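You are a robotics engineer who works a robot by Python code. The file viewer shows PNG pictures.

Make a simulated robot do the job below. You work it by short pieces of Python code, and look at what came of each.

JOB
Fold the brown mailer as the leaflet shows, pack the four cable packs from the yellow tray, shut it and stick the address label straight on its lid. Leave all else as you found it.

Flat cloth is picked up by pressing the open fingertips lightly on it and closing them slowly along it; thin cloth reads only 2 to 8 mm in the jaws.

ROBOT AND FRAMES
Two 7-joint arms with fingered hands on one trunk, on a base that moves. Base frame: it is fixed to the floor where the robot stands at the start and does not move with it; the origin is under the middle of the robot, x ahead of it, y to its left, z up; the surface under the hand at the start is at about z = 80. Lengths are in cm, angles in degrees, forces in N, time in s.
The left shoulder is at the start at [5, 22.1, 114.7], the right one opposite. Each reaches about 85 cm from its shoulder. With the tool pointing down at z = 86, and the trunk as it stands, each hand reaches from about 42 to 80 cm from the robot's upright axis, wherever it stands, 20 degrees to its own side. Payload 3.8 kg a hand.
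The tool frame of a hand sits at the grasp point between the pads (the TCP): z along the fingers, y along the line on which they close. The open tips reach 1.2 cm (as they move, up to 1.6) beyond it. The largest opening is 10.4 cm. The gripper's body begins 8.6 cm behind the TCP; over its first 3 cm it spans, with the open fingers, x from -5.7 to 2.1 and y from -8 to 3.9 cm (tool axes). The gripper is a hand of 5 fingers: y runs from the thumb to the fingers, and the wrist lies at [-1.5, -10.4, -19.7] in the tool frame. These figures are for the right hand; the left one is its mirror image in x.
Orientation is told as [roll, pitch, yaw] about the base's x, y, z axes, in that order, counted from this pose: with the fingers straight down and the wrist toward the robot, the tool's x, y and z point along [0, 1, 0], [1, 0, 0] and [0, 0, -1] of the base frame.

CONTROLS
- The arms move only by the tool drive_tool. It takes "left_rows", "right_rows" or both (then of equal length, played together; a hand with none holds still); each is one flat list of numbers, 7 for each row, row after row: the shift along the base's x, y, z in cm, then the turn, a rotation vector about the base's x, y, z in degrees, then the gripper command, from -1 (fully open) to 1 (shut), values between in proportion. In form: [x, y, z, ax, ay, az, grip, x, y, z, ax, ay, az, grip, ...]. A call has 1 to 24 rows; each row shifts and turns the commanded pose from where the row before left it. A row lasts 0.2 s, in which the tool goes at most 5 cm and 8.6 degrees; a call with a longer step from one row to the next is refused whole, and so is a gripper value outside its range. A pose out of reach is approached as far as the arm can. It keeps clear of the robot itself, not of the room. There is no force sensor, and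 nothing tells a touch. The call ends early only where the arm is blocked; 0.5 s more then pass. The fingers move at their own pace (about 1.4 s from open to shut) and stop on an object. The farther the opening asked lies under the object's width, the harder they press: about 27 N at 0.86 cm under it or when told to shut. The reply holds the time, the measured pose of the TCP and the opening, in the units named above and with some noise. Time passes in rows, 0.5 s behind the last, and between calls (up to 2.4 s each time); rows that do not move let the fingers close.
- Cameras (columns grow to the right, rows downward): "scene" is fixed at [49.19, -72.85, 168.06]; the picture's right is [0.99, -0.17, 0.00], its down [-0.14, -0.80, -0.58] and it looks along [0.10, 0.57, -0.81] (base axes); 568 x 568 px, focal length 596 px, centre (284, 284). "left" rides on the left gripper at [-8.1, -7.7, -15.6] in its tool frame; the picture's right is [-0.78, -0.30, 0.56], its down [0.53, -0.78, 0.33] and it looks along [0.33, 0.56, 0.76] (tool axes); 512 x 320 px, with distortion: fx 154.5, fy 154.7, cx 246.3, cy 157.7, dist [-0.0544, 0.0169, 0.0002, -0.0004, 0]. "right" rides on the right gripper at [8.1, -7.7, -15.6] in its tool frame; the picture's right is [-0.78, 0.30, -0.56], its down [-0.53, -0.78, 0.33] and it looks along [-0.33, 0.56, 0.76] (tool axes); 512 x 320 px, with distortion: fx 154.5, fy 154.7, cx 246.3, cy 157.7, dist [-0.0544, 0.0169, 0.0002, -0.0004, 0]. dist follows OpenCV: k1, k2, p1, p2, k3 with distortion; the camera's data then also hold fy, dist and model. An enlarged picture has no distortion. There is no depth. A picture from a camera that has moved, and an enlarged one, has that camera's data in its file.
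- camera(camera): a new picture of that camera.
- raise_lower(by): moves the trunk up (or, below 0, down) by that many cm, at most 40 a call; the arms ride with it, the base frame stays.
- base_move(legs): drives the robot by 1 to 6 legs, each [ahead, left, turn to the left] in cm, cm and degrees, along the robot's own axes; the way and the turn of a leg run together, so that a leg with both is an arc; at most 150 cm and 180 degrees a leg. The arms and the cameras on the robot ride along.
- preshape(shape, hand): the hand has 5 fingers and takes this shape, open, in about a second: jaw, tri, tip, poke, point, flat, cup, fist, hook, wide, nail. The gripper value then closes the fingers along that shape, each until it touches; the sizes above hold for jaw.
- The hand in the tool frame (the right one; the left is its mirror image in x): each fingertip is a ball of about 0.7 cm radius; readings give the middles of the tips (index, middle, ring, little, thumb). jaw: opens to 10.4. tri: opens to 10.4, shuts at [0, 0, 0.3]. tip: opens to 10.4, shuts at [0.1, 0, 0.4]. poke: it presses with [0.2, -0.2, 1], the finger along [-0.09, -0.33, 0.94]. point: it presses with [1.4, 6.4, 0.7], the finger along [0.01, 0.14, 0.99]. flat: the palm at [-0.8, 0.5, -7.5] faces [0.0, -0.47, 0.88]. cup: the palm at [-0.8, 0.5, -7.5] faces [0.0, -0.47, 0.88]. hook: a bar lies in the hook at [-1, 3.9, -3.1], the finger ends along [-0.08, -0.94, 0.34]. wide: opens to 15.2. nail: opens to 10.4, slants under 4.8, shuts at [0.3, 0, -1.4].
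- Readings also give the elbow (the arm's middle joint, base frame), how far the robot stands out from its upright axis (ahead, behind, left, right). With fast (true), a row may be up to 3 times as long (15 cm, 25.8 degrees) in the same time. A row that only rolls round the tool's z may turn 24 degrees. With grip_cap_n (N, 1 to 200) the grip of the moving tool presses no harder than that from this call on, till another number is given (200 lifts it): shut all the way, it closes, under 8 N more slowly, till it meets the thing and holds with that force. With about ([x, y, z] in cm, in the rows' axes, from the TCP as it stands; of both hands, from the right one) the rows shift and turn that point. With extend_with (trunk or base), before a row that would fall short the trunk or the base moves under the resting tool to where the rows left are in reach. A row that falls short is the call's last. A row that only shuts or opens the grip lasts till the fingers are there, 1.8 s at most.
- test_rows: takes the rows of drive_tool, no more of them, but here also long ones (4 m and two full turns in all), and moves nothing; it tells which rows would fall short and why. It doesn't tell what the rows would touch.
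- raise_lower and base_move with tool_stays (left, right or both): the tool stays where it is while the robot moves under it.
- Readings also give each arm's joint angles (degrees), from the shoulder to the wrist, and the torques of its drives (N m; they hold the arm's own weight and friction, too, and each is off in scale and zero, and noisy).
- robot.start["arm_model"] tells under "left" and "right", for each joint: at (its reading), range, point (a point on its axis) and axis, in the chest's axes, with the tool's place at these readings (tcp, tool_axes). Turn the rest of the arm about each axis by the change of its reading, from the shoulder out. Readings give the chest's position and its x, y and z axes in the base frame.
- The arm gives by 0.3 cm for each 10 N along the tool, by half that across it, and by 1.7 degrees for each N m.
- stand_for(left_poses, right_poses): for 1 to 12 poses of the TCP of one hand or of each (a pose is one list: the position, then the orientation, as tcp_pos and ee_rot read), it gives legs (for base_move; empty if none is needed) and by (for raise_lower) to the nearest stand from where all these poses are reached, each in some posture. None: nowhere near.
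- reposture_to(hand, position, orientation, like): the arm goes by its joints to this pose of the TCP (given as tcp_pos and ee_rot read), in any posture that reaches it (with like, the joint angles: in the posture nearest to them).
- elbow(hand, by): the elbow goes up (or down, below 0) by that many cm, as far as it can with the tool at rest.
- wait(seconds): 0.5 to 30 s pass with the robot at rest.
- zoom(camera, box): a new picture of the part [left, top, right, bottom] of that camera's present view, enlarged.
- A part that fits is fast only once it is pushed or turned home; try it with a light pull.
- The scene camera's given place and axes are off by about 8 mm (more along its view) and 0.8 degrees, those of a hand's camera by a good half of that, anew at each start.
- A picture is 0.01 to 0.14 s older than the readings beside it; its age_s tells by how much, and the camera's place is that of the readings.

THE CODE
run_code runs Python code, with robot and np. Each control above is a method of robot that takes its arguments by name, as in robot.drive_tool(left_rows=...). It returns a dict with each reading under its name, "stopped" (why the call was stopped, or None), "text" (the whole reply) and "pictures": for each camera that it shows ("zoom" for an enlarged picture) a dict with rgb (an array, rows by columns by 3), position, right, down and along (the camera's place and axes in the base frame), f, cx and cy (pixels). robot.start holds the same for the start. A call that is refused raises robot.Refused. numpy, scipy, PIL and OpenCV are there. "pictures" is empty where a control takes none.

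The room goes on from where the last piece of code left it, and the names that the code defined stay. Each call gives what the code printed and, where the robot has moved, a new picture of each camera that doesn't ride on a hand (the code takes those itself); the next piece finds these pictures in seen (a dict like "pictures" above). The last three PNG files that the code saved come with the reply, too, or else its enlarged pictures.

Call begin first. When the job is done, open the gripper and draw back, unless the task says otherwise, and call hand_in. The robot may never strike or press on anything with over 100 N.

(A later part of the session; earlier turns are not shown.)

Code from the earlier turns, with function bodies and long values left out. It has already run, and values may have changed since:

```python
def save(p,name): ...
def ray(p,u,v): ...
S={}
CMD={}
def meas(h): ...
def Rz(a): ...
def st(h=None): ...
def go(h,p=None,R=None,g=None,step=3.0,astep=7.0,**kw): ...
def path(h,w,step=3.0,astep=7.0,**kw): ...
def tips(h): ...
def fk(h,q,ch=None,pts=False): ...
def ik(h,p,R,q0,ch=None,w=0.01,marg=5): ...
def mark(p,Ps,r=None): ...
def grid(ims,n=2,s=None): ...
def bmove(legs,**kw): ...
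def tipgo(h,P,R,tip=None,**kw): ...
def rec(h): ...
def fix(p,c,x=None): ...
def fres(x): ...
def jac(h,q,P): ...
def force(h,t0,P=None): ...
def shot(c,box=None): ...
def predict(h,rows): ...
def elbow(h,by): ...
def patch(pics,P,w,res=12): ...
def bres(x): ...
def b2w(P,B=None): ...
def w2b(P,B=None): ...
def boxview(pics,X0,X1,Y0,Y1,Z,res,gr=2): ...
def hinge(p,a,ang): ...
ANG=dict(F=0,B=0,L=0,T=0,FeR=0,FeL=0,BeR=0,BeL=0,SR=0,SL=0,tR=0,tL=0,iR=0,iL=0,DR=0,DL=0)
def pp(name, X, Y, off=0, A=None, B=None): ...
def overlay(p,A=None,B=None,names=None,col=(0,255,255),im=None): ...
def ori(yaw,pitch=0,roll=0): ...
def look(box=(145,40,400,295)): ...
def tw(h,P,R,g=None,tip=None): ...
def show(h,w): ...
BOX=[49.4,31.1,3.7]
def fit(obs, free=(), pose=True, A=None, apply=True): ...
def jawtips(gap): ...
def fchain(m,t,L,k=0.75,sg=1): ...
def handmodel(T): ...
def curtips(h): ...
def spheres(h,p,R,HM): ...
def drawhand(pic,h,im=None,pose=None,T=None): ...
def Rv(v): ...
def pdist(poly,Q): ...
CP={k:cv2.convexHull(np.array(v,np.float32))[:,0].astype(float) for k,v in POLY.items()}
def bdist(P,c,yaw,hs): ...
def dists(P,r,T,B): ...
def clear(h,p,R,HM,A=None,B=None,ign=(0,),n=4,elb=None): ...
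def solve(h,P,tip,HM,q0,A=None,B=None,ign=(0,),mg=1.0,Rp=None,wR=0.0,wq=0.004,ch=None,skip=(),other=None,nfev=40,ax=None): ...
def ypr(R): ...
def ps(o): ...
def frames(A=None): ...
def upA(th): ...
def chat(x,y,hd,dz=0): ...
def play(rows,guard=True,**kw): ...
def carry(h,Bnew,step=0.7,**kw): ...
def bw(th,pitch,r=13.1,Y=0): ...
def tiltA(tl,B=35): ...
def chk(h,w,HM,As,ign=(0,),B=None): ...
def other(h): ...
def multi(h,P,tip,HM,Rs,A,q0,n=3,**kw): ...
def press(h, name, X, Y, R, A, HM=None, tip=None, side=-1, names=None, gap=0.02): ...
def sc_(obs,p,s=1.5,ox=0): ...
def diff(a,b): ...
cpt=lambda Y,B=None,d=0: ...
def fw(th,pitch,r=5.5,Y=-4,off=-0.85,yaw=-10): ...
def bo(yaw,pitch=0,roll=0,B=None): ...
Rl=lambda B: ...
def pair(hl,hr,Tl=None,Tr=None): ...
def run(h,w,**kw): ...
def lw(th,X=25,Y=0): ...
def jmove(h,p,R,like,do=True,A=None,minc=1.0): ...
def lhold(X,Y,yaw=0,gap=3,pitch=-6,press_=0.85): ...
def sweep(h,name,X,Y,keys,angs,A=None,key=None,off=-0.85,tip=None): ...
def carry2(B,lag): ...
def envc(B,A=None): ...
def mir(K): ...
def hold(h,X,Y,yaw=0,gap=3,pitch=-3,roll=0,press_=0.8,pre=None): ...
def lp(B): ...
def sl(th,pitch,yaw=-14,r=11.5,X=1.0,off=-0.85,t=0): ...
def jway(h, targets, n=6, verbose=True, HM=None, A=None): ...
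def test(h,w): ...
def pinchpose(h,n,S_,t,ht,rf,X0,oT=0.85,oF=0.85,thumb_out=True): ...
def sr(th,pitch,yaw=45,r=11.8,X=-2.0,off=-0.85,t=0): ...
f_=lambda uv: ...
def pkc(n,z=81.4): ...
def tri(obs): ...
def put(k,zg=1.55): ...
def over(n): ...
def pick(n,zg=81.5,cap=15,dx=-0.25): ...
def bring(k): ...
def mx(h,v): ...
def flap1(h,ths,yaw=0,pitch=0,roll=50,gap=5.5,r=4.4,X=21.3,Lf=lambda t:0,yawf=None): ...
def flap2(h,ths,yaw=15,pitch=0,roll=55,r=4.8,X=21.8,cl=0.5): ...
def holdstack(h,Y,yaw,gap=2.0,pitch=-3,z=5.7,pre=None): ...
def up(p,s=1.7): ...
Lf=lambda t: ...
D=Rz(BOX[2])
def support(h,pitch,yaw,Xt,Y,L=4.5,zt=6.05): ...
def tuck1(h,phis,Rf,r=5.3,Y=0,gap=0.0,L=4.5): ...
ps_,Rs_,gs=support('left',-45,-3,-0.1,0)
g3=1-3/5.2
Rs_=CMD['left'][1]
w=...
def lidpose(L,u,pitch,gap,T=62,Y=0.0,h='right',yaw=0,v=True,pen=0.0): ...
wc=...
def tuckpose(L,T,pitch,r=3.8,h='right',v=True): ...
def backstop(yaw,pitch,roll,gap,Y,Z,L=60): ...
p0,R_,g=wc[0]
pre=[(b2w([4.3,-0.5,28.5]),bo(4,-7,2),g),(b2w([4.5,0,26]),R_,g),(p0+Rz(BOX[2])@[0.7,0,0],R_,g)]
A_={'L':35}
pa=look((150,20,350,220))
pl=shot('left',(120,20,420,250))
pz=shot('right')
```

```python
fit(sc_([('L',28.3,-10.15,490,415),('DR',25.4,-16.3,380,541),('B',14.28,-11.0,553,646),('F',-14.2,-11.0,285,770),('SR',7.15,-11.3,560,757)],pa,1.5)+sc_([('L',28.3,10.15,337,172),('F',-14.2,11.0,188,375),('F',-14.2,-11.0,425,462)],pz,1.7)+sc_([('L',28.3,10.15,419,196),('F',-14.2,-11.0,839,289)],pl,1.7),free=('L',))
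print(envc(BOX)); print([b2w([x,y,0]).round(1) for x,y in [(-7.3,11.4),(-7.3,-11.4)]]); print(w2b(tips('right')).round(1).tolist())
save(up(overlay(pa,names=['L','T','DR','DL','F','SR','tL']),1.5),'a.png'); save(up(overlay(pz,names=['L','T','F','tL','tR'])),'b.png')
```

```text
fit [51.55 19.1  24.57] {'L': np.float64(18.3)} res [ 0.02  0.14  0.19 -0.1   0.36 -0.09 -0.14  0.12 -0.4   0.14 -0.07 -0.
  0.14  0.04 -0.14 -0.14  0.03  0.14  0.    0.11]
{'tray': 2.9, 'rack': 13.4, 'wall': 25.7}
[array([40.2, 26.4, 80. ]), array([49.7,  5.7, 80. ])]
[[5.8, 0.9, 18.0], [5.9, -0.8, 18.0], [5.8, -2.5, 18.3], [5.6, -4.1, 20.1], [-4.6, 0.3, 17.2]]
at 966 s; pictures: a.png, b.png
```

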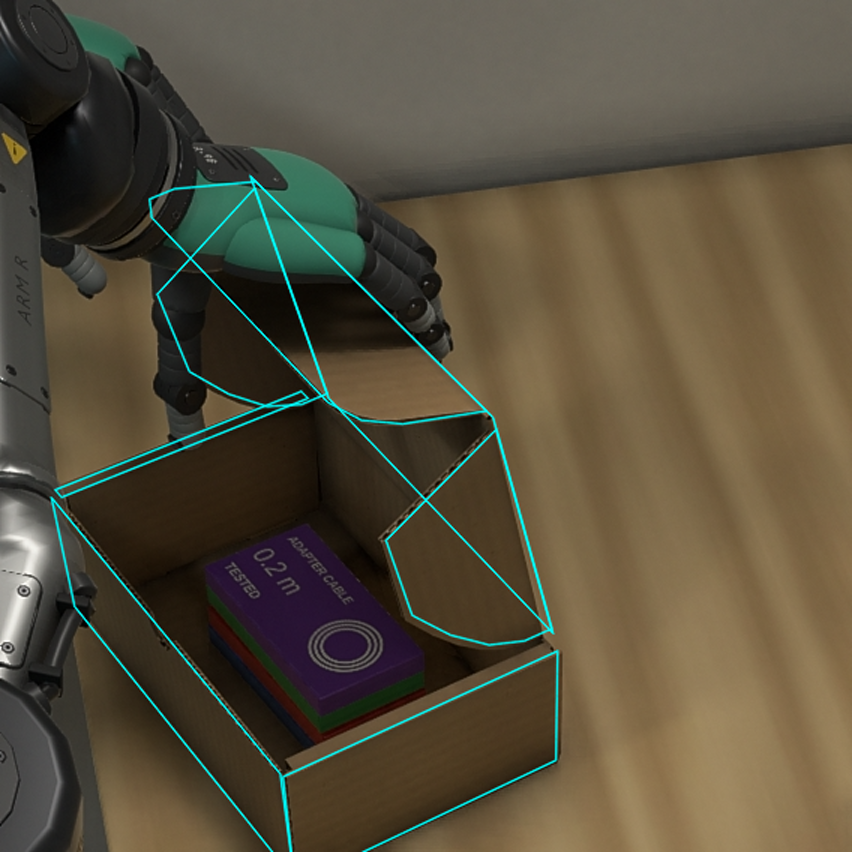

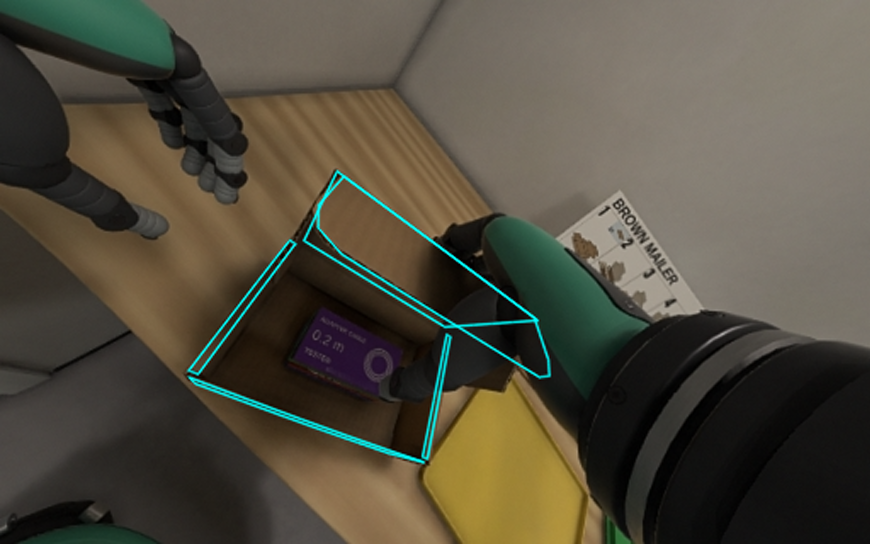

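```python
D=Rz(BOX[2]); R_=bo(0,-3); p0=meas('right')[0]
path('right',[(p0+D@[2.8,0,0.8],R_),(p0+D@[3.2,0,3],R_),(b2w([3.5,0,27.5]),R_)],step=1)
go('right',g=1-3.5/5.2)
pa=look((130,20,330,220)); A_={'L':7}; save(up(overlay(pa,A_,names=['L','T','DR','DL','F','SR','tL']),1.5),'a.png')
def thumbpose(L,T,pitch,gap,r=3.2,h='right',v=True):
    R=bo(0,pitch); A_={'L':L,'T':T}; T_=jawtips(gap); HM=handmodel(T_); p=pp('T',28.3+r,0,-0.85,A_)-R@mx(h,T_[4])
    if v: print('L',L,w2b(p).round(1),clear(h,p,R,HM,A_,None,(4,),3))
    return (p,R,1-gap/5.2)
wd=[thumbpose(L,63,0,3.5) for L in [7,15,25,35,45]]; 
for L in [45,52,60]: tuckpose(L,63,-0.3*(L-45))
print(test('right',wd)[:100])
```

```text
L 7 [ 7.4  0.  23.7] [(0.6, 'T', 4.1), (2.3, 'L', 1.0), (7.1, 'DR', 3.0)]
L 15 [ 5.2 -0.  23.1] [(0.9, 'T', 4.1), (1.9, 'L', 1.0), (6.7, 'DR', 3.0)]
L 25 [ 2.6 -0.  21.9] [(1.3, 'T', 4.1), (1.4, 'L', 1.0), (6.3, 'DR', 3.0)]
L 35 [ 0.2 -0.  20.4] [(1.0, 'L', 1.0), (1.0, 'T', 1.0), (6.0, 'DR', 3.0)]
L 45 [-1.9 -0.  18.4] [(0.5, 'L', 1.0), (0.9, 'T', 1.0), (5.7, 'DR', 3.0)]
L 45 T 63 [-2.4 -0.  18.3] gap 3.62 u 0.9 tip [-7.5  0.  16.6] [(1.3, 'L', 3.0), (1.3, 'T', 3.0)] (3.0, 'L', 4.0)
L 52 T 63 [-3.5 -0.  16.7] gap 4.04 u 1.5 tip [-8.5  0.  14.7] [(1.4, 'L', 3.0), (1.4, 'T', 3.0)] (3.0, 'L', 4.0)
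L 60 T 63 [-4.3  0.  14.8] gap 4.67 u 2.4 tip [-9.4  0.  12.3] [(1.5, 'L', 3.0), (1.8, 'T', 3.0)] (3.0, 'L', 4.0)
every row is in reach
right fingertips at the last pose, as now bent (base frame): [[51.6, 20.0, 98.
at 971 s; pictures: scene, a.png
```

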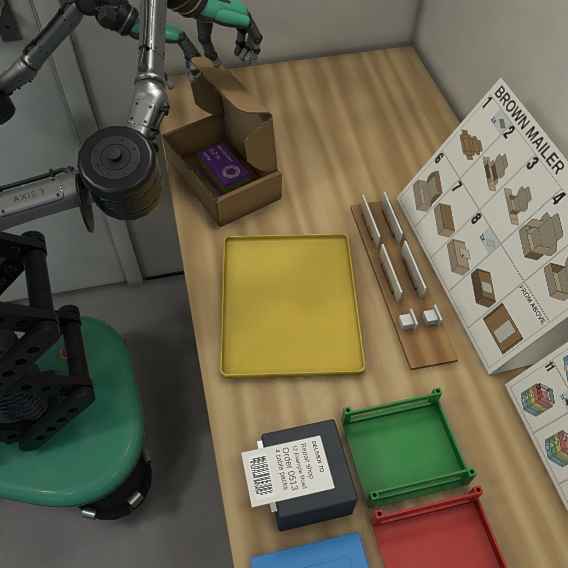

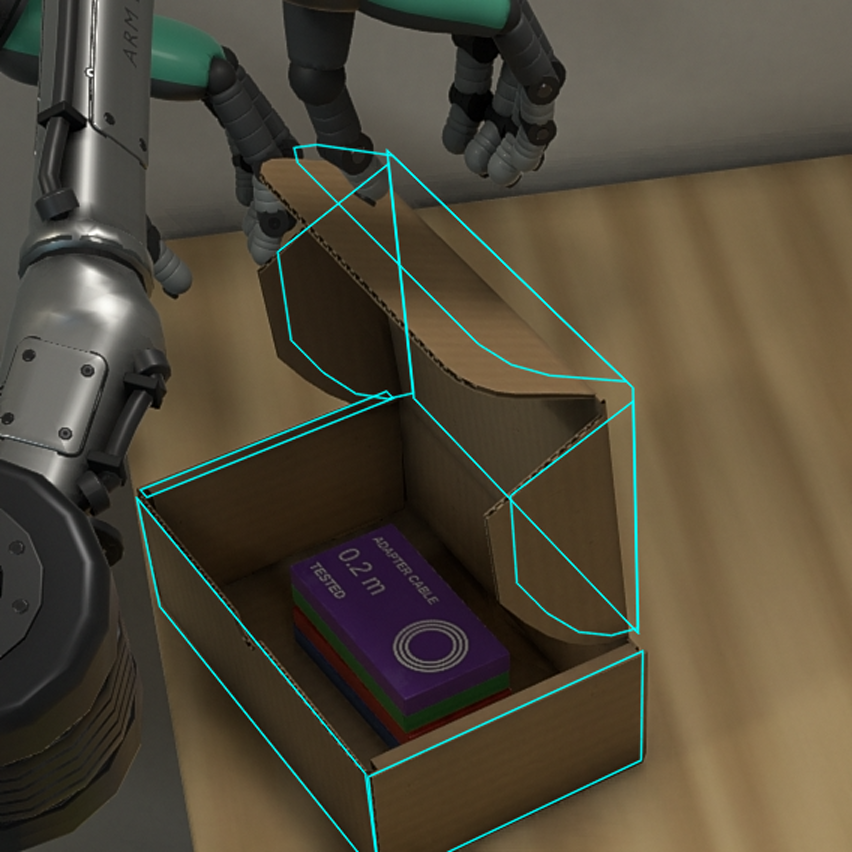

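```python
wd=[thumbpose(L,T,0,3.5,r=3.0) for L,T in [(13,60),(15,64),(22,66),(30,66),(40,65)]]
run('right',[(wd[0][0]+[0,0,1.5],wd[0][1])],step=1.5)
path('right',wd,step=0.5); st('right')
A_={'L':40,'T':65}
pa=look((130,20,330,220)); save(up(overlay(pa,A_,names=['L','T','DR','DL','F','SR','tL']),1.5),'a.png'); pl=shot('left',(120,20,420,250)); save(up(overlay(pl,A_,names=['L','T','F'])),'c.png'); pz=shot('right'); save(up(overlay(pz,A_,names=['L','T','F'])),'b.png')
```

```text
L 13 [ 6.  -0.  23.3] [(0.8, 'T', 4.1), (2.3, 'L', 1.0), (6.9, 'DR', 3.0)]
L 15 [ 5.4 -0.  23. ] [(1.0, 'T', 4.1), (2.0, 'L', 1.0), (6.7, 'DR', 3.0)]
L 22 [ 3.5 -0.  22.2] [(1.3, 'T', 4.1), (1.6, 'L', 1.0), (6.4, 'DR', 3.0)]
L 30 [ 1.5 -0.  21.1] [(1.3, 'L', 1.0), (1.3, 'T', 1.0), (6.1, 'DR', 3.0)]
L 40 [-0.7 -0.  19.4] [(0.8, 'L', 1.0), (1.1, 'T', 1.0), (5.8, 'DR', 3.0)]
right p [50.79 18.9  99.46] e [-0.2  0.  24.4] err [-0.1  0.1  0.1] [-0.2 -0.1 -0.2] gap 3.76 jaw q [93, 12, -76, 92, 52, -86, 61] elb [38.0, -19.0, 112.0]
at 977 s; pictures: scene, a.png, c.png, b.png
```

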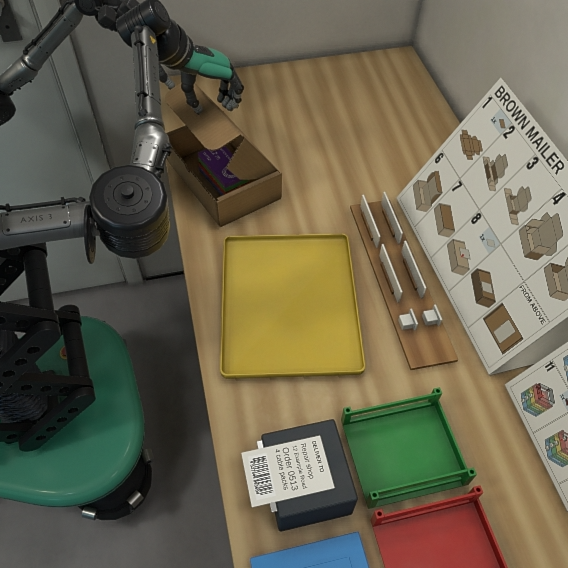

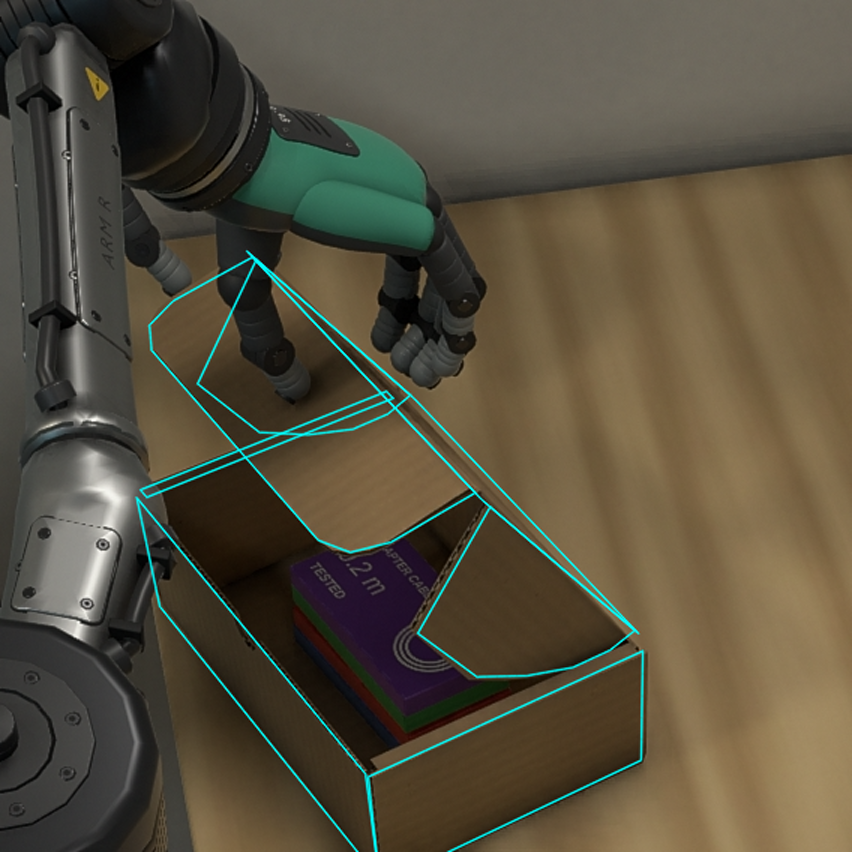

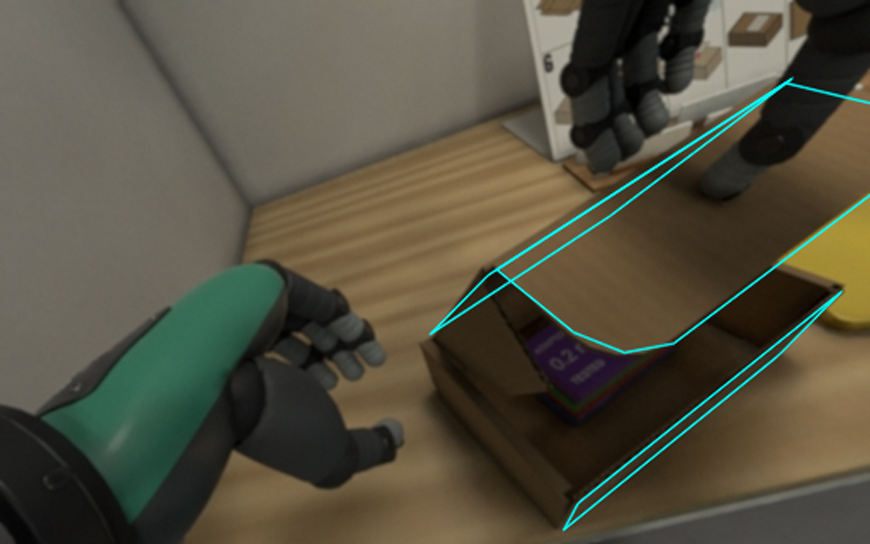

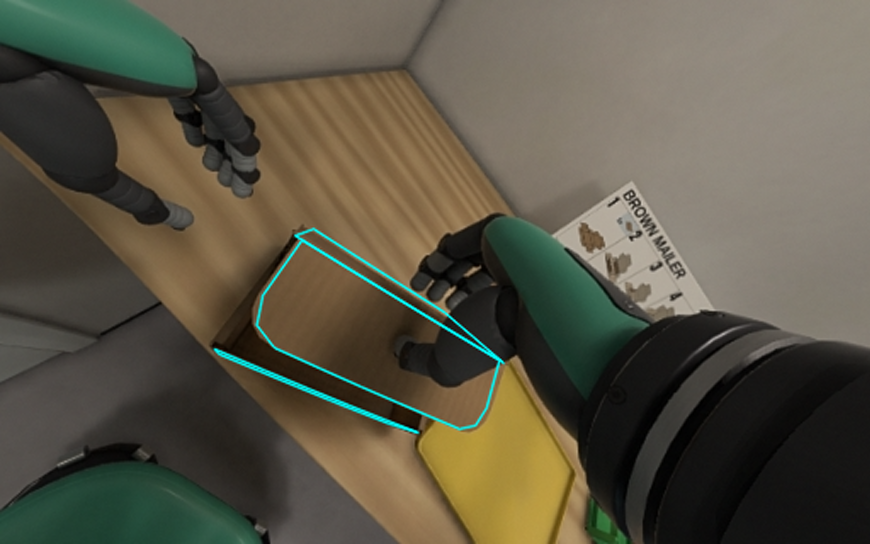

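```python
wd=[thumbpose(46,64,0,3.5,r=3.2),tuckpose(52,64,-2,r=3.5),tuckpose(58,64,-4,r=3.7)]
path('right',wd,step=0.4); st('right'); ANG.update(L=58,T=64)
pa=look((130,20,330,220)); save(up(overlay(pa,names=['L','T','F','SR','tL']),1.5),'a.png'); pl=shot('left',(120,20,420,250)); save(up(overlay(pl,names=['L','T','F'])),'c.png')
wc=[wd[-1]]
for a in [(-88,-12,0,4,2,4.3),(-88,-15,-5,4,2,4.3),(-80,-12,-5,4,2,4.3),(-90,-12,-8,4,1.5,4.3)]:
    b=backstop(*a,L=58); q_,e_=ik('left',b[0],b[1],[60,20,10,60,60,-80,-60]); print(q_.round(),round(e_,2),fk('left',q_,pts=True)[2][[3,5]].round())
```

```text
L 46 [-2.1 -0.  18.1] [(0.4, 'L', 1.0), (0.9, 'T', 0.0), (5.6, 'DR', 3.0)]
L 52 T 64 [-3.3 -0.  16.8] gap 3.71 u 1.5 tip [-8.5  0.  14.6] [(1.4, 'L', 3.0), (1.4, 'T', 3.0)] (2.7, 'L', 4.0)
L 58 T 64 [-4.  -0.  15.3] gap 4.43 u 2.2 tip [-9.2  0.  12.8] [(1.5, 'L', 3.0), (1.7, 'T', 3.0)] (2.9, 'L', 4.0)
right p [47.63 17.74 95.49] e [ 0.  -3.8 24.5] err [-0.25  0.32  0.2 ] [-0.1  0.2 -0.1] gap 4.08 jaw q [88, 17, -79, 104, 43, -86, 69] elb [38.0, -21.0, 109.0]
-88 -12 0 9.55 [(0.0, 'B', 0.1), (0.0, 'L', 0.1), (1.4, 'DL', 4.2)] [[9.0, -0.7, 4.5], [9.5, 4.7, 3.5]] (np.float64(5.8), np.float64(5.0), np.float64(0.0))
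[ 54.  10.  -5.  59.  57. -88. -69.] 0.0 [[ 23.  32.  96.]
 [ 54.  38. 101.]]
-88 -15 -5 9.34 [(0.0, 'B', 0.1), (0.0, 'L', 0.1), (1.3, 'DL', 4.2)] [[8.8, -0.7, 4.7], [9.2, 4.6, 3.3]] (np.float64(6.3), np.float64(5.0), np.float64(0.0))
[ 57.   9.  -3.  51.  60. -90. -71.] 0.01 [[ 24.  32.  97.]
 [ 55.  40. 100.]]
-80 -12 -5 9.91 [(0.0, 'B', 4.1), (0.0, 'L', 4.1), (1.4, 'DL', 4.2)] [[9.8, -0.8, 4.6], [9.4, 4.6, 3.5]] (np.float64(6.8), np.float64(5.0), np.float64(0.0))
[ 54.   9.  -4.  59.  56. -86. -61.] 0.0 [[ 23.  32.  96.]
 [ 54.  39. 101.]]
-90 -12 -8 9.34 [(0.0, 'B', 0.1), (0.0, 'L', 0.1), (2.2, 'DL', 4.2)] [[8.7, -1.2, 4.6], [9.3, 4.2, 3.5]] (np.float64(6.6), np.float64(5.0), np.float64(1.1))
[ 63.   7.  -4.  42.  57. -92. -72.] 0.03 [[ 25.  31. 100.]
 [ 57.  39. 101.]]
at 980 s; pictures: scene, a.png, c.png
```

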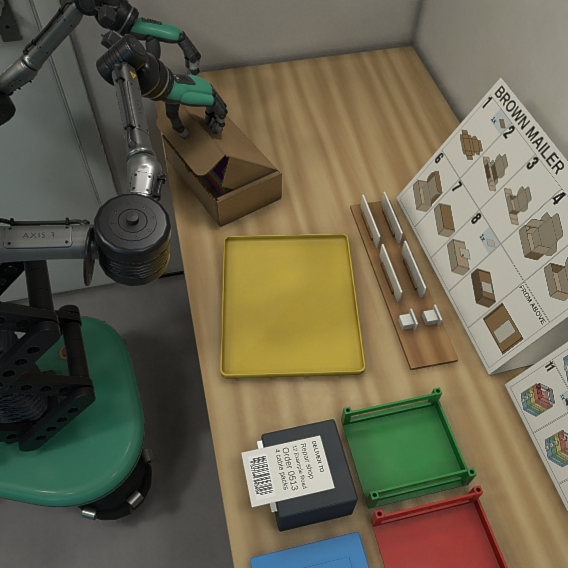

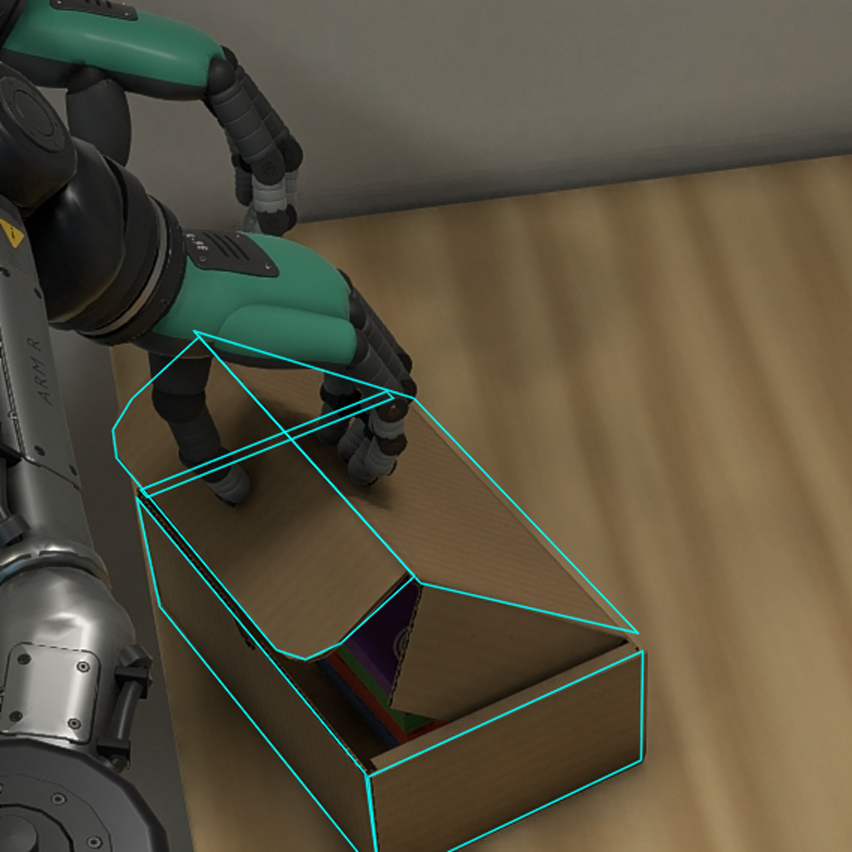

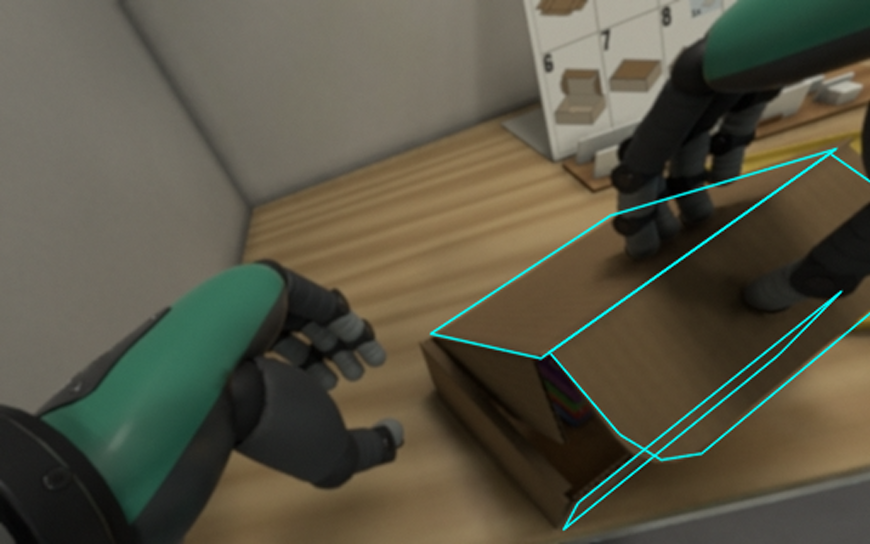

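```python
b=backstop(-88,-15,-5,4,2,4.3,L=58); D=Rz(BOX[2]); g4=b[2]
w=[(b2w([6,15,14]),bo(-30,-10,-15),g4),(b2w([11,10,11.5]),bo(-55,-10,-8),g4),(b2w([12,4,8]),bo(-78,-13,-5),g4),(b[0]+D@[1.8,0,0],b[1],g4)]
chk('left',w,handmodel(jawtips(4)),None,()); show('left',w); print([pair(x[:2],meas('right'),jawtips(4),None)[0] for x in w]); print(test('left',w)[:150])
assert min(clear('left',x[0],x[1],handmodel(jawtips(4)),None,None,(),1)[0][0] for x in w)>1.2
run('left',w,step=2); st('left'); print(w2b(tips('left')).round(1).tolist())
tL=np.array(S['left_joint torques'])
go('left',b[0]+D@[0.25,0,0],step=0.4); st('left'); print(w2b(tips('left')).round(1).tolist())
pa=look((130,20,330,220)); save(up(overlay(pa,names=['L','T','F','SR','tL']),1.5),'a.png'); pl=shot('left'); save(up(overlay(pl,names=['L','T','F'])),'c.png')
```

```text
-88 -15 -5 9.34 [(0.0, 'B', 0.1), (0.0, 'L', 0.1), (1.3, 'DL', 4.2)] [[8.8, -0.7, 4.7], [9.2, 4.6, 3.3]] (np.float64(6.3), np.float64(5.0), np.float64(0.0))
0 [(5.6, 'DL', 0.0), (5.6, 'L', 0.0), (6.4, 'SL', 0.0)]
1 [(3.2, 'B', 4.0), (3.3, 'SL', 4.0), (3.4, 'BeL', 4.0)]
2 [(2.4, 'B', 4.1), (2.4, 'L', 4.1), (2.9, 'DL', 4.1)]
3 [(1.8, 'B', 0.1), (1.8, 'L', 0.1), (2.6, 'DL', 4.2)]
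1 0.0 elb [10. 41. 93.] wr [ 38.  43. 111.] [ 32.  32.   2. 106.  54. -81.   1.]
3 0.0 elb [18. 38. 96.] wr [ 48.  43. 109.] [ 49.  25.  -8.  80.  60. -82. -29.]
5 0.01 elb [23. 35. 99.] wr [ 55.  41. 105.] [ 59.  16. -12.  56.  66. -84. -58.]
6 0.0 elb [ 25.  33. 100.] wr [ 57.  41. 100.] [ 64.  12. -13.  41.  69. -85. -74.]
[np.float64(6.9), np.float64(10.8), np.float64(9.7), np.float64(9.3)]
every row is in reach
left fingertips at the last pose, as now bent (base frame): [[61.3, 23.2, 84.5], [62.8, 23.9, 84.3], [64.4, 24.7, 84.6], [65.7, 
left p [61.05 25.63 84.31] e [ -4.9 -15.4 -63.1] err [0.2  0.08 0.01] [-0.3 -0.3  0.4] gap 3.98 jaw q [64, 14, -18, 41, 75, -83, -73] elb [25.0, 34.0, 101.0]
[[10.8, -0.8, 4.7], [12.5, -0.7, 4.5], [14.2, -0.6, 4.9], [15.7, -0.5, 5.8], [11.2, 4.6, 3.4]]
left p [59.53 25.04 84.26] e [ -4.9 -15.4 -63.1] err [ 0.09  0.13 -0.04] [-0.3 -0.3  0.4] gap 3.98 jaw q [59, 16, -18, 50, 75, -84, -69] elb [23.0, 35.0, 98.0]
[[9.2, -0.7, 4.7], [10.9, -0.6, 4.5], [12.5, -0.5, 4.8], [14.1, -0.4, 5.8], [9.6, 4.7, 3.3]]
at 987 s; pictures: scene, a.png, c.png
```

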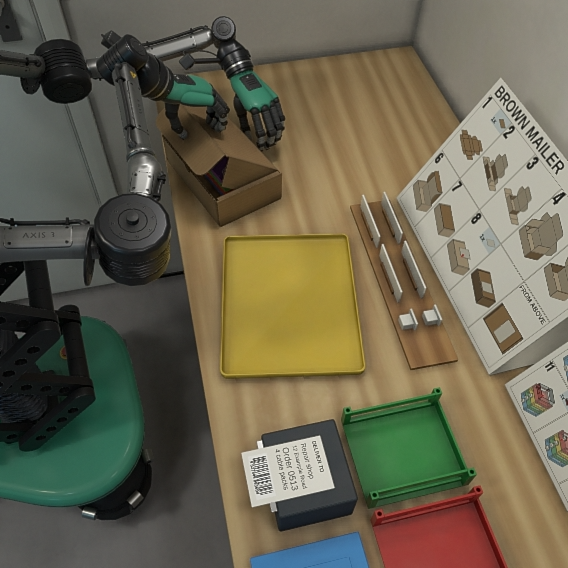

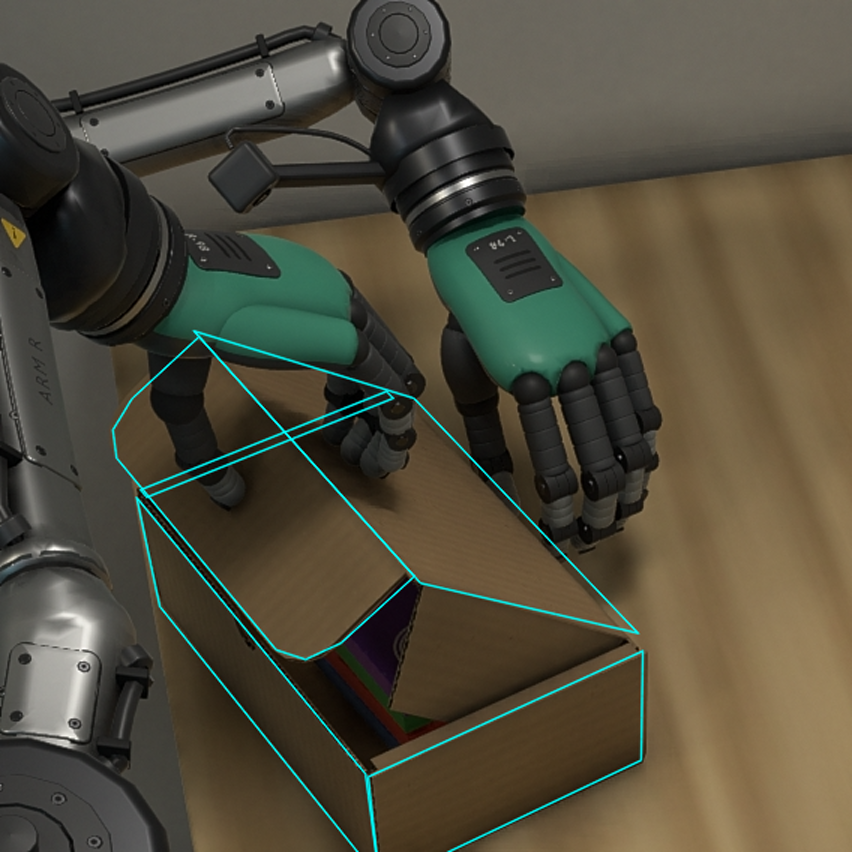

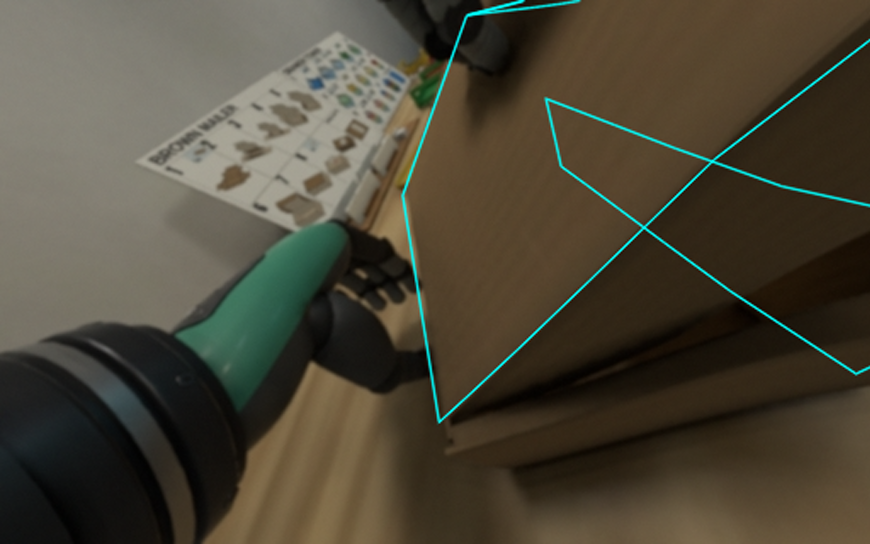

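```python
go('left',b[0]+D@[-0.25,0,0],step=0.3)
wd=[tuckpose(58,72,-8,r=3.75),tuckpose(59,82,-12,r=3.8),tuckpose(60,93,-16,r=3.8)]
path('right',wd,step=0.25,astep=2); st(); print(w2b(tips('right')).round(1).tolist(),w2b(tips('left'))[[0,4]].round(1).tolist())
A_={'L':60,'T':90}
pa=look((140,70,310,240)); save(up(overlay(pa,A_,names=['L','T','F','SR']),1.5),'a.png'); pz=shot('right'); save(up(overlay(pz,A_,names=['T'])),'c.png')
```

```text
L 58 T 72 [-3.9 -0.  15. ] gap 4.49 u 2.3 tip [-8.7 -0.  12. ] [(1.4, 'L', 3.0), (1.7, 'T', 3.0)] (3.0, 'L', 4.0)
L 59 T 82 [-3.8 -0.  14.3] gap 4.64 u 2.8 tip [-8.  -0.  10.9] [(1.3, 'L', 3.0), (1.8, 'T', 3.0)] (3.0, 'L', 4.0)
L 60 T 93 [-3.5  0.  13.7] gap 4.61 u 3.3 tip [-7.1 -0.   9.8] [(1.3, 'L', 3.0), (2.0, 'T', 3.0)] (3.0, 'L', 4.0)
left p [59.09 24.67 84.31] e [ -4.9 -15.4 -63.1] err [ 0.1  -0.03  0.01] [-0.3 -0.3  0.4] gap 4.05 jaw q [58, 16, -18, 53, 75, -84, -68] elb [23.0, 34.0, 98.0]
right p [48.2  17.87 93.92] e [ -0.1 -16.   24.5] err [-0.2   0.21  0.24] [-0.1 -0.  -0.1] gap 4.57 jaw q [85, 20, -85, 111, 27, -81, 78] elb [37.0, -23.0, 108.0]
[[-0.6, 0.9, 14.3], [-0.6, -0.8, 14.4], [-0.6, -2.6, 14.8], [-0.8, -3.9, 15.9], [-6.6, 0.3, 12.8]] [[8.6, -0.8, 4.7], [9.0, 4.5, 3.4]]
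at 990 s; pictures: scene, a.png, c.png
```

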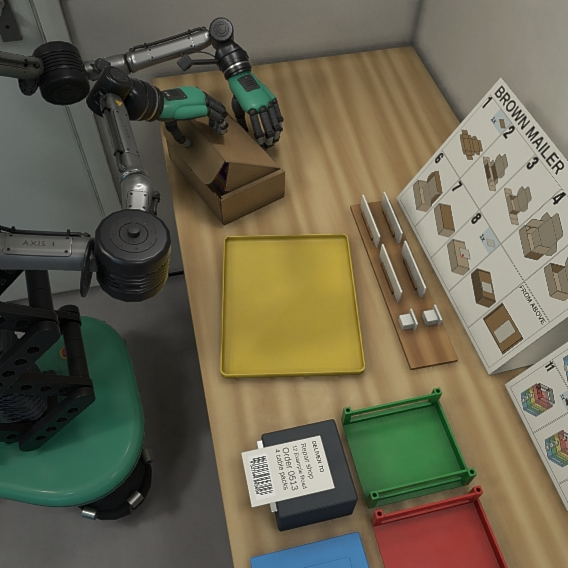

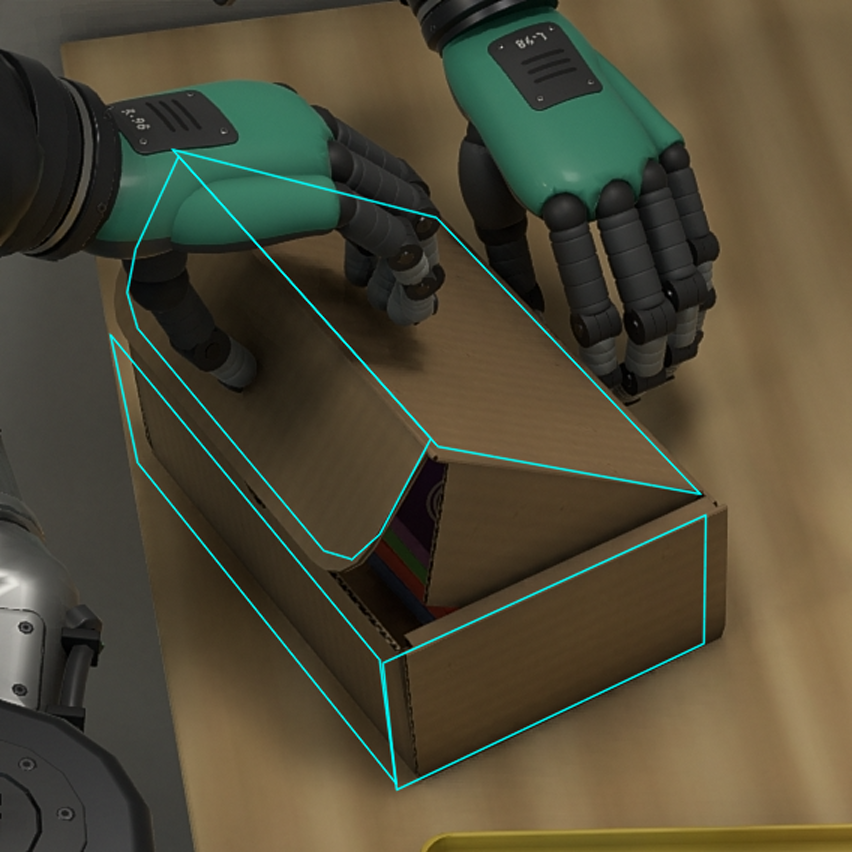

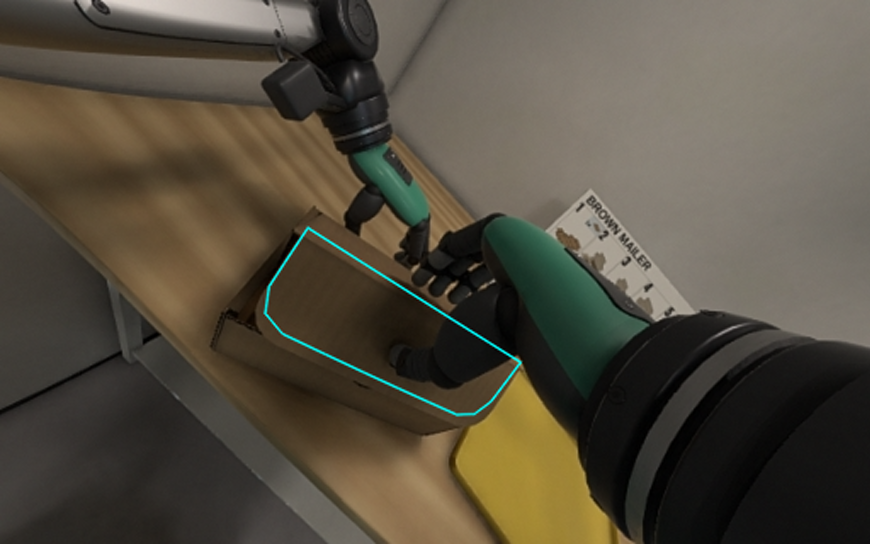

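```python
fit(sc_([('L',28.3,-10.15,440,456),('DR',25.4,-16.3,426,598),('B',14.28,-11.0,716,502),('F',-14.2,-11.0,401,649),('SR',7.15,-11.3,724,633),('SR',-7.15,-11.3,417,776),('T',34.8,-7.5,332,569)],pa,1.5)+sc_([('F',-14.2,11.0,222,312),('B',14.28,11.0,316,209)],pz,1.7),free=('L','B','T','F'))
print(w2b(tips('right')).round(1).tolist(),w2b(tips('left'))[[0,4]].round(1).tolist(),w2b(pp('T',34.8,0,0)).round(1))
print(clear('right',*meas('right'),handmodel(curtips('right')),None,None,(),3),clear('left',*meas('left'),handmodel(curtips('left')),None,None,(),3))
save(up(overlay(pa,names=['L','T','F','SR']),1.5),'a.png'); save(up(overlay(pz,names=['T','F','L'])),'c.png')
```

```text
fit [52.46 19.58 24.69] {'L': np.float64(57.8), 'B': np.float64(90.0), 'T': np.float64(89.8), 'F': np.float64(86.6)} res [-0.16  0.18 -0.01 -0.04  0.03 -0.01 -0.1   0.03 -0.2  -0.04  0.14 -0.06
  0.01 -0.22  0.33  0.15 -0.05 -0.17]
[[-1.6, 0.8, 14.3], [-1.6, -0.9, 14.4], [-1.6, -2.6, 14.8], [-1.8, -4.0, 15.9], [-7.6, 0.3, 12.8]] [[7.6, -0.9, 4.7], [8.0, 4.5, 3.4]] [-8.2 -0.   9.2]
[(0.5, 'L', 0.0), (0.5, 'T', 4.0), (4.7, 'F', 4.0)] [(-0.5, 'B', 0.1), (-0.4, 'L', 0.1), (1.1, 'DL', 4.2)]
at 990 s; pictures: a.png, c.png
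```

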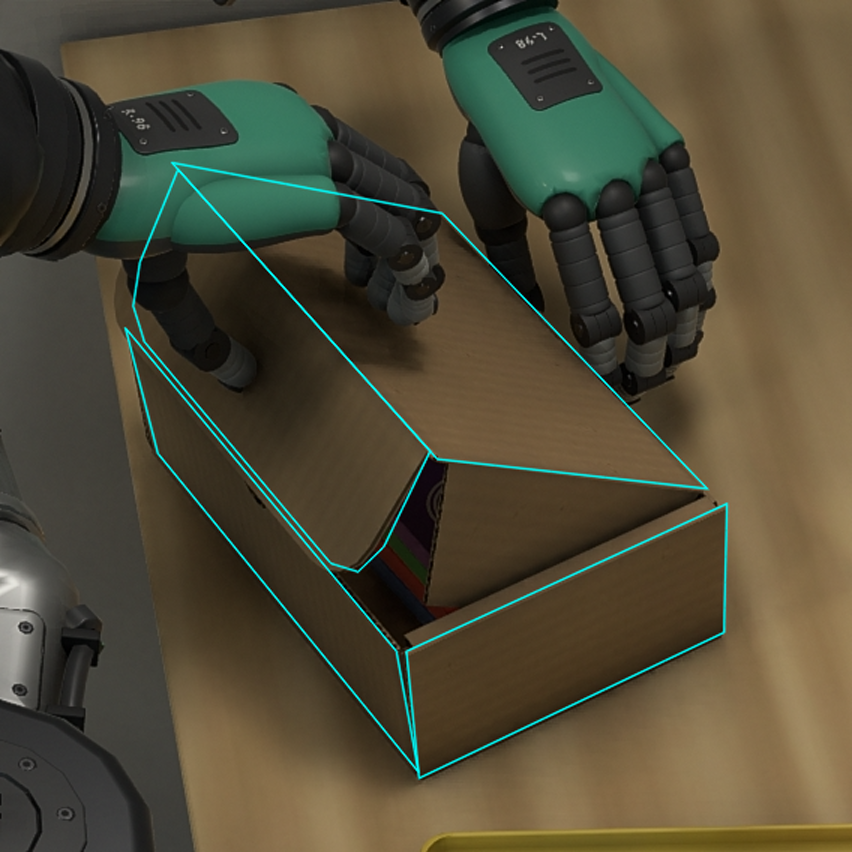

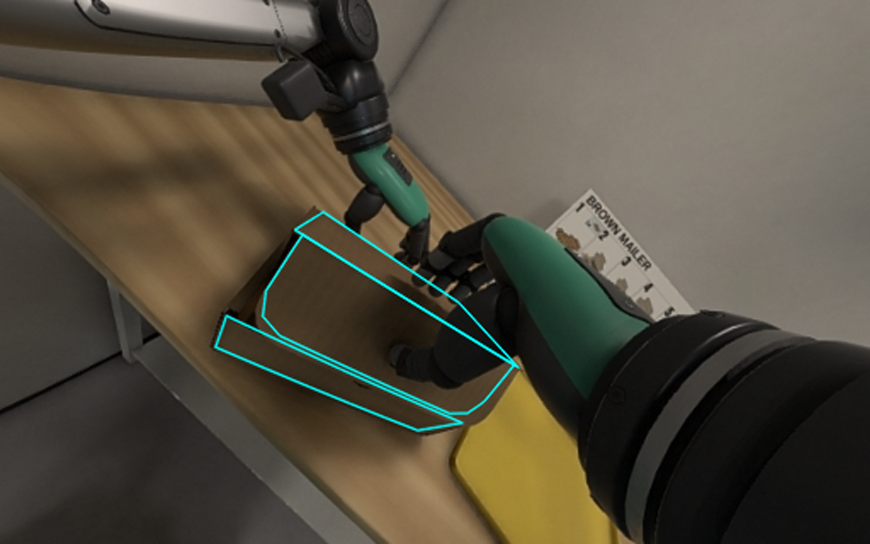

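```python
ANG.update(F=88,T=84)
wd=[tuckpose(57.5,T,pt,r=3.6) for T,pt in [(90,-17),(100,-19),(110,-22)]]
print(w2b(CMD['right'][0]).round(1))
path('right',wd,step=0.25,astep=2); st(); print(w2b(tips('right')).round(1).tolist(),w2b(tips('left'))[[0,4]].round(1).tolist())
A_={'L':57.5,'T':105}
pa=look((140,70,310,240)); save(up(overlay(pa,A_,names=['L','T','F','SR']),1.5),'a.png'); save(up(look((170,130,270,230)),1.5),'b.png'); pz=shot('right',(110,120,330,300)); save(up(overlay(pz,A_,names=['T','F'])),'c.png')
```

```text
L 57.5 T 90 [-4.5  0.  13.3] gap 4.46 u 3.1 tip [-8.2 -0.   9.3] [(1.3, 'L', 3.0), (1.9, 'T', 3.0)] (2.8, 'L', 4.0)
L 57.5 T 100 [-4.1  0.  13. ] gap 4.4 u 3.6 tip [-7.2 -0.   8.8] [(1.2, 'L', 3.0), (2.1, 'T', 4.1)] (2.8, 'L', 4.0)
L 57.5 T 110 [-3.7 -0.  12.8] gap 4.16 u 3.8 tip [-6.1  0.   8.4] [(1.2, 'L', 3.0), (2.0, 'T', 4.1)] (2.8, 'L', 4.0)
[-4.5 -0.1 13.7]
left p [59.14 24.66 84.4 ] e [ -5.1 -15.4 -63.4] err [ 0.15 -0.04  0.1 ] [-0.4 -0.1  0. ] gap 4.01 jaw q [58, 16, -18, 52, 75, -84, -68] elb [23.0, 34.0, 98.0]
right p [48.8  18.2  93.01] e [ -0.1 -21.9  24.5] err [-0.28  0.17  0.23] [-0.1  0.1 -0.2] gap 4.17 jaw q [83, 21, -88, 112, 18, -79, 81] elb [38.0, -23.0, 107.0]
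[[-1.2, 0.9, 13.6], [-1.2, -0.9, 13.7], [-1.3, -2.6, 14.0], [-1.7, -3.9, 15.2], [-6.8, 0.3, 11.4]] [[7.6, -1.0, 4.8], [8.1, 4.4, 3.4]]
at 992 s; pictures: scene, a.png, b.png, c.png
```

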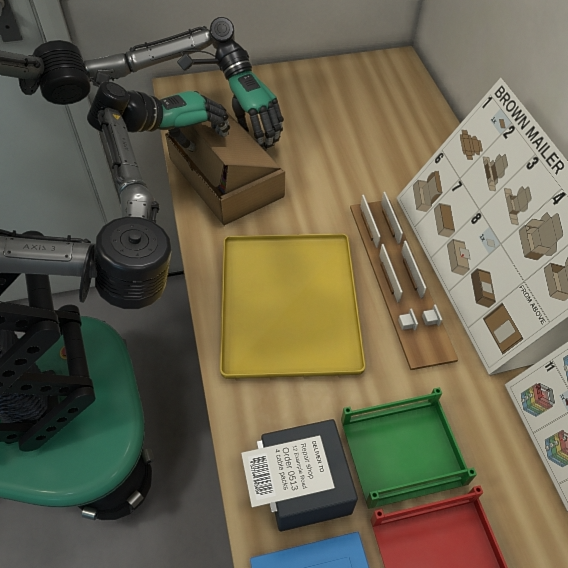

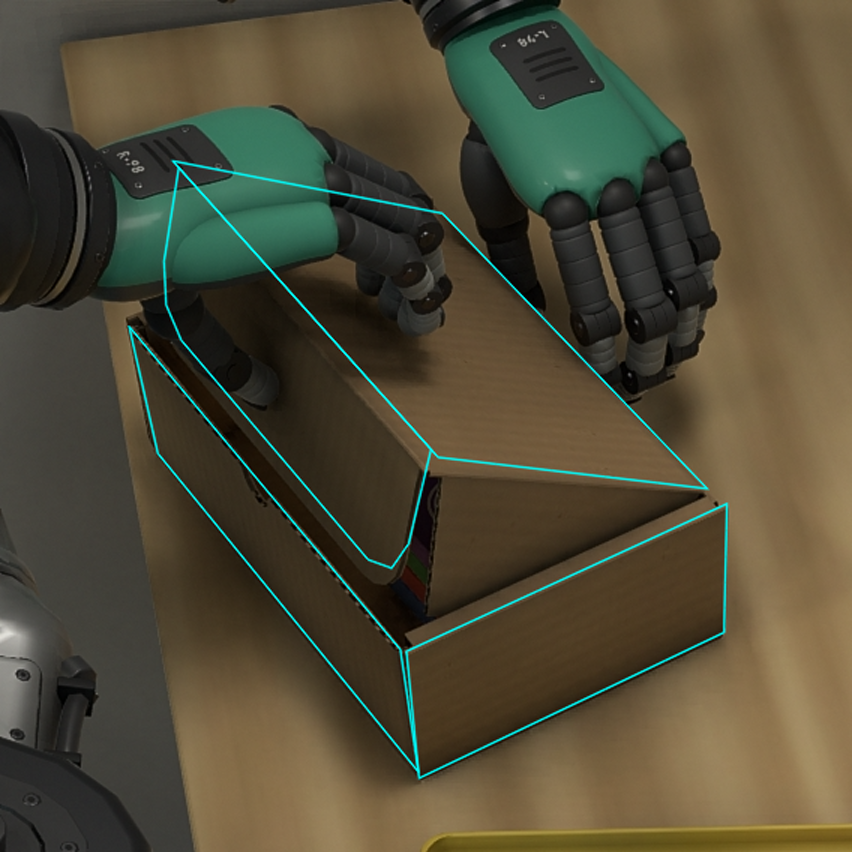

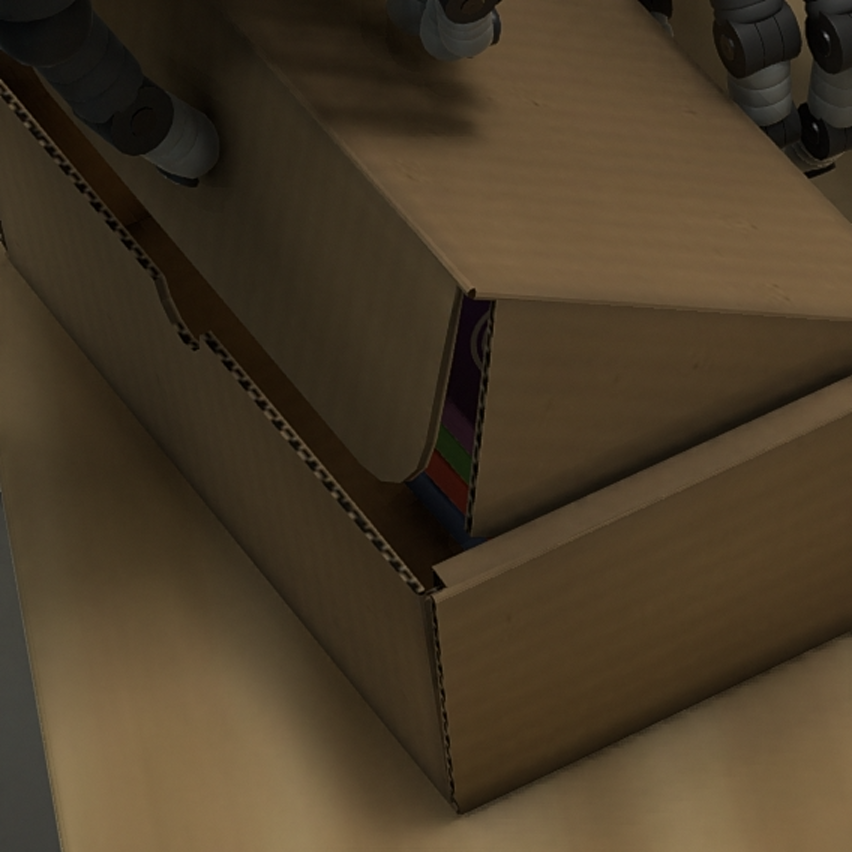

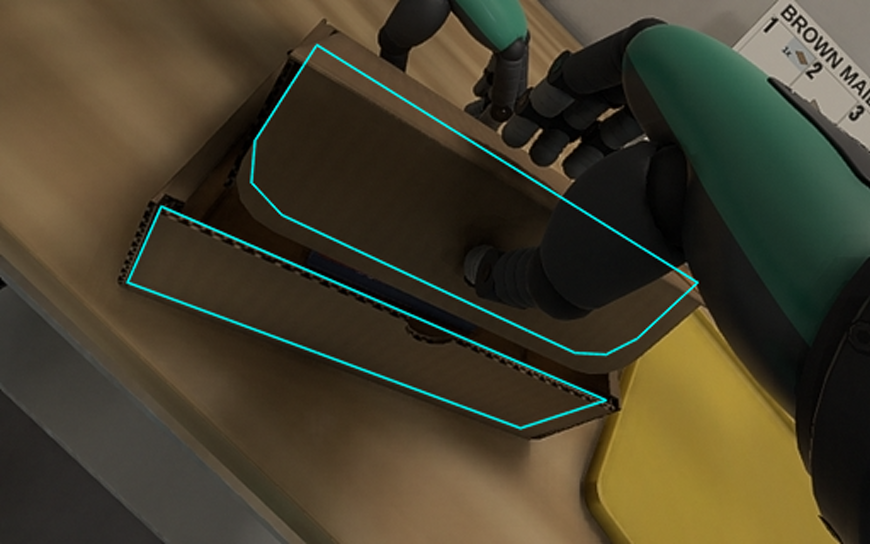

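```python
pb=look((170,130,270,230))
def lineXZ(obs):
    A_=[];b_=[]
    for p,u,v,s in obs:
        o=w2b(np.array(p['position'])); d=Rz(-BOX[2])@ray(p,(u+.5)/s-.5,(v+.5)/s-.5); n=np.array([d[2],-d[0]]); n/=np.linalg.norm(n); A_.append(n); b_.append(n@o[[0,2]])
    return np.linalg.lstsq(np.array(A_),np.array(b_),rcond=None)[0]
print('tuck',lineXZ([(pb,240,325,1.5),(pb,335,443,1.5),(pz,330,253,1.7),(pz,500,333,1.7)]).round(2))
print('wall',lineXZ([(pb,240,372,1.5),(pb,340,492,1.5),(pz,330,285,1.7),(pz,500,361,1.7)]).round(2))
```

```text
tuck [-7.33  8.68]
wall [-6.37  4.83]
at 992 s; pictures: 1082_zoom.png
```

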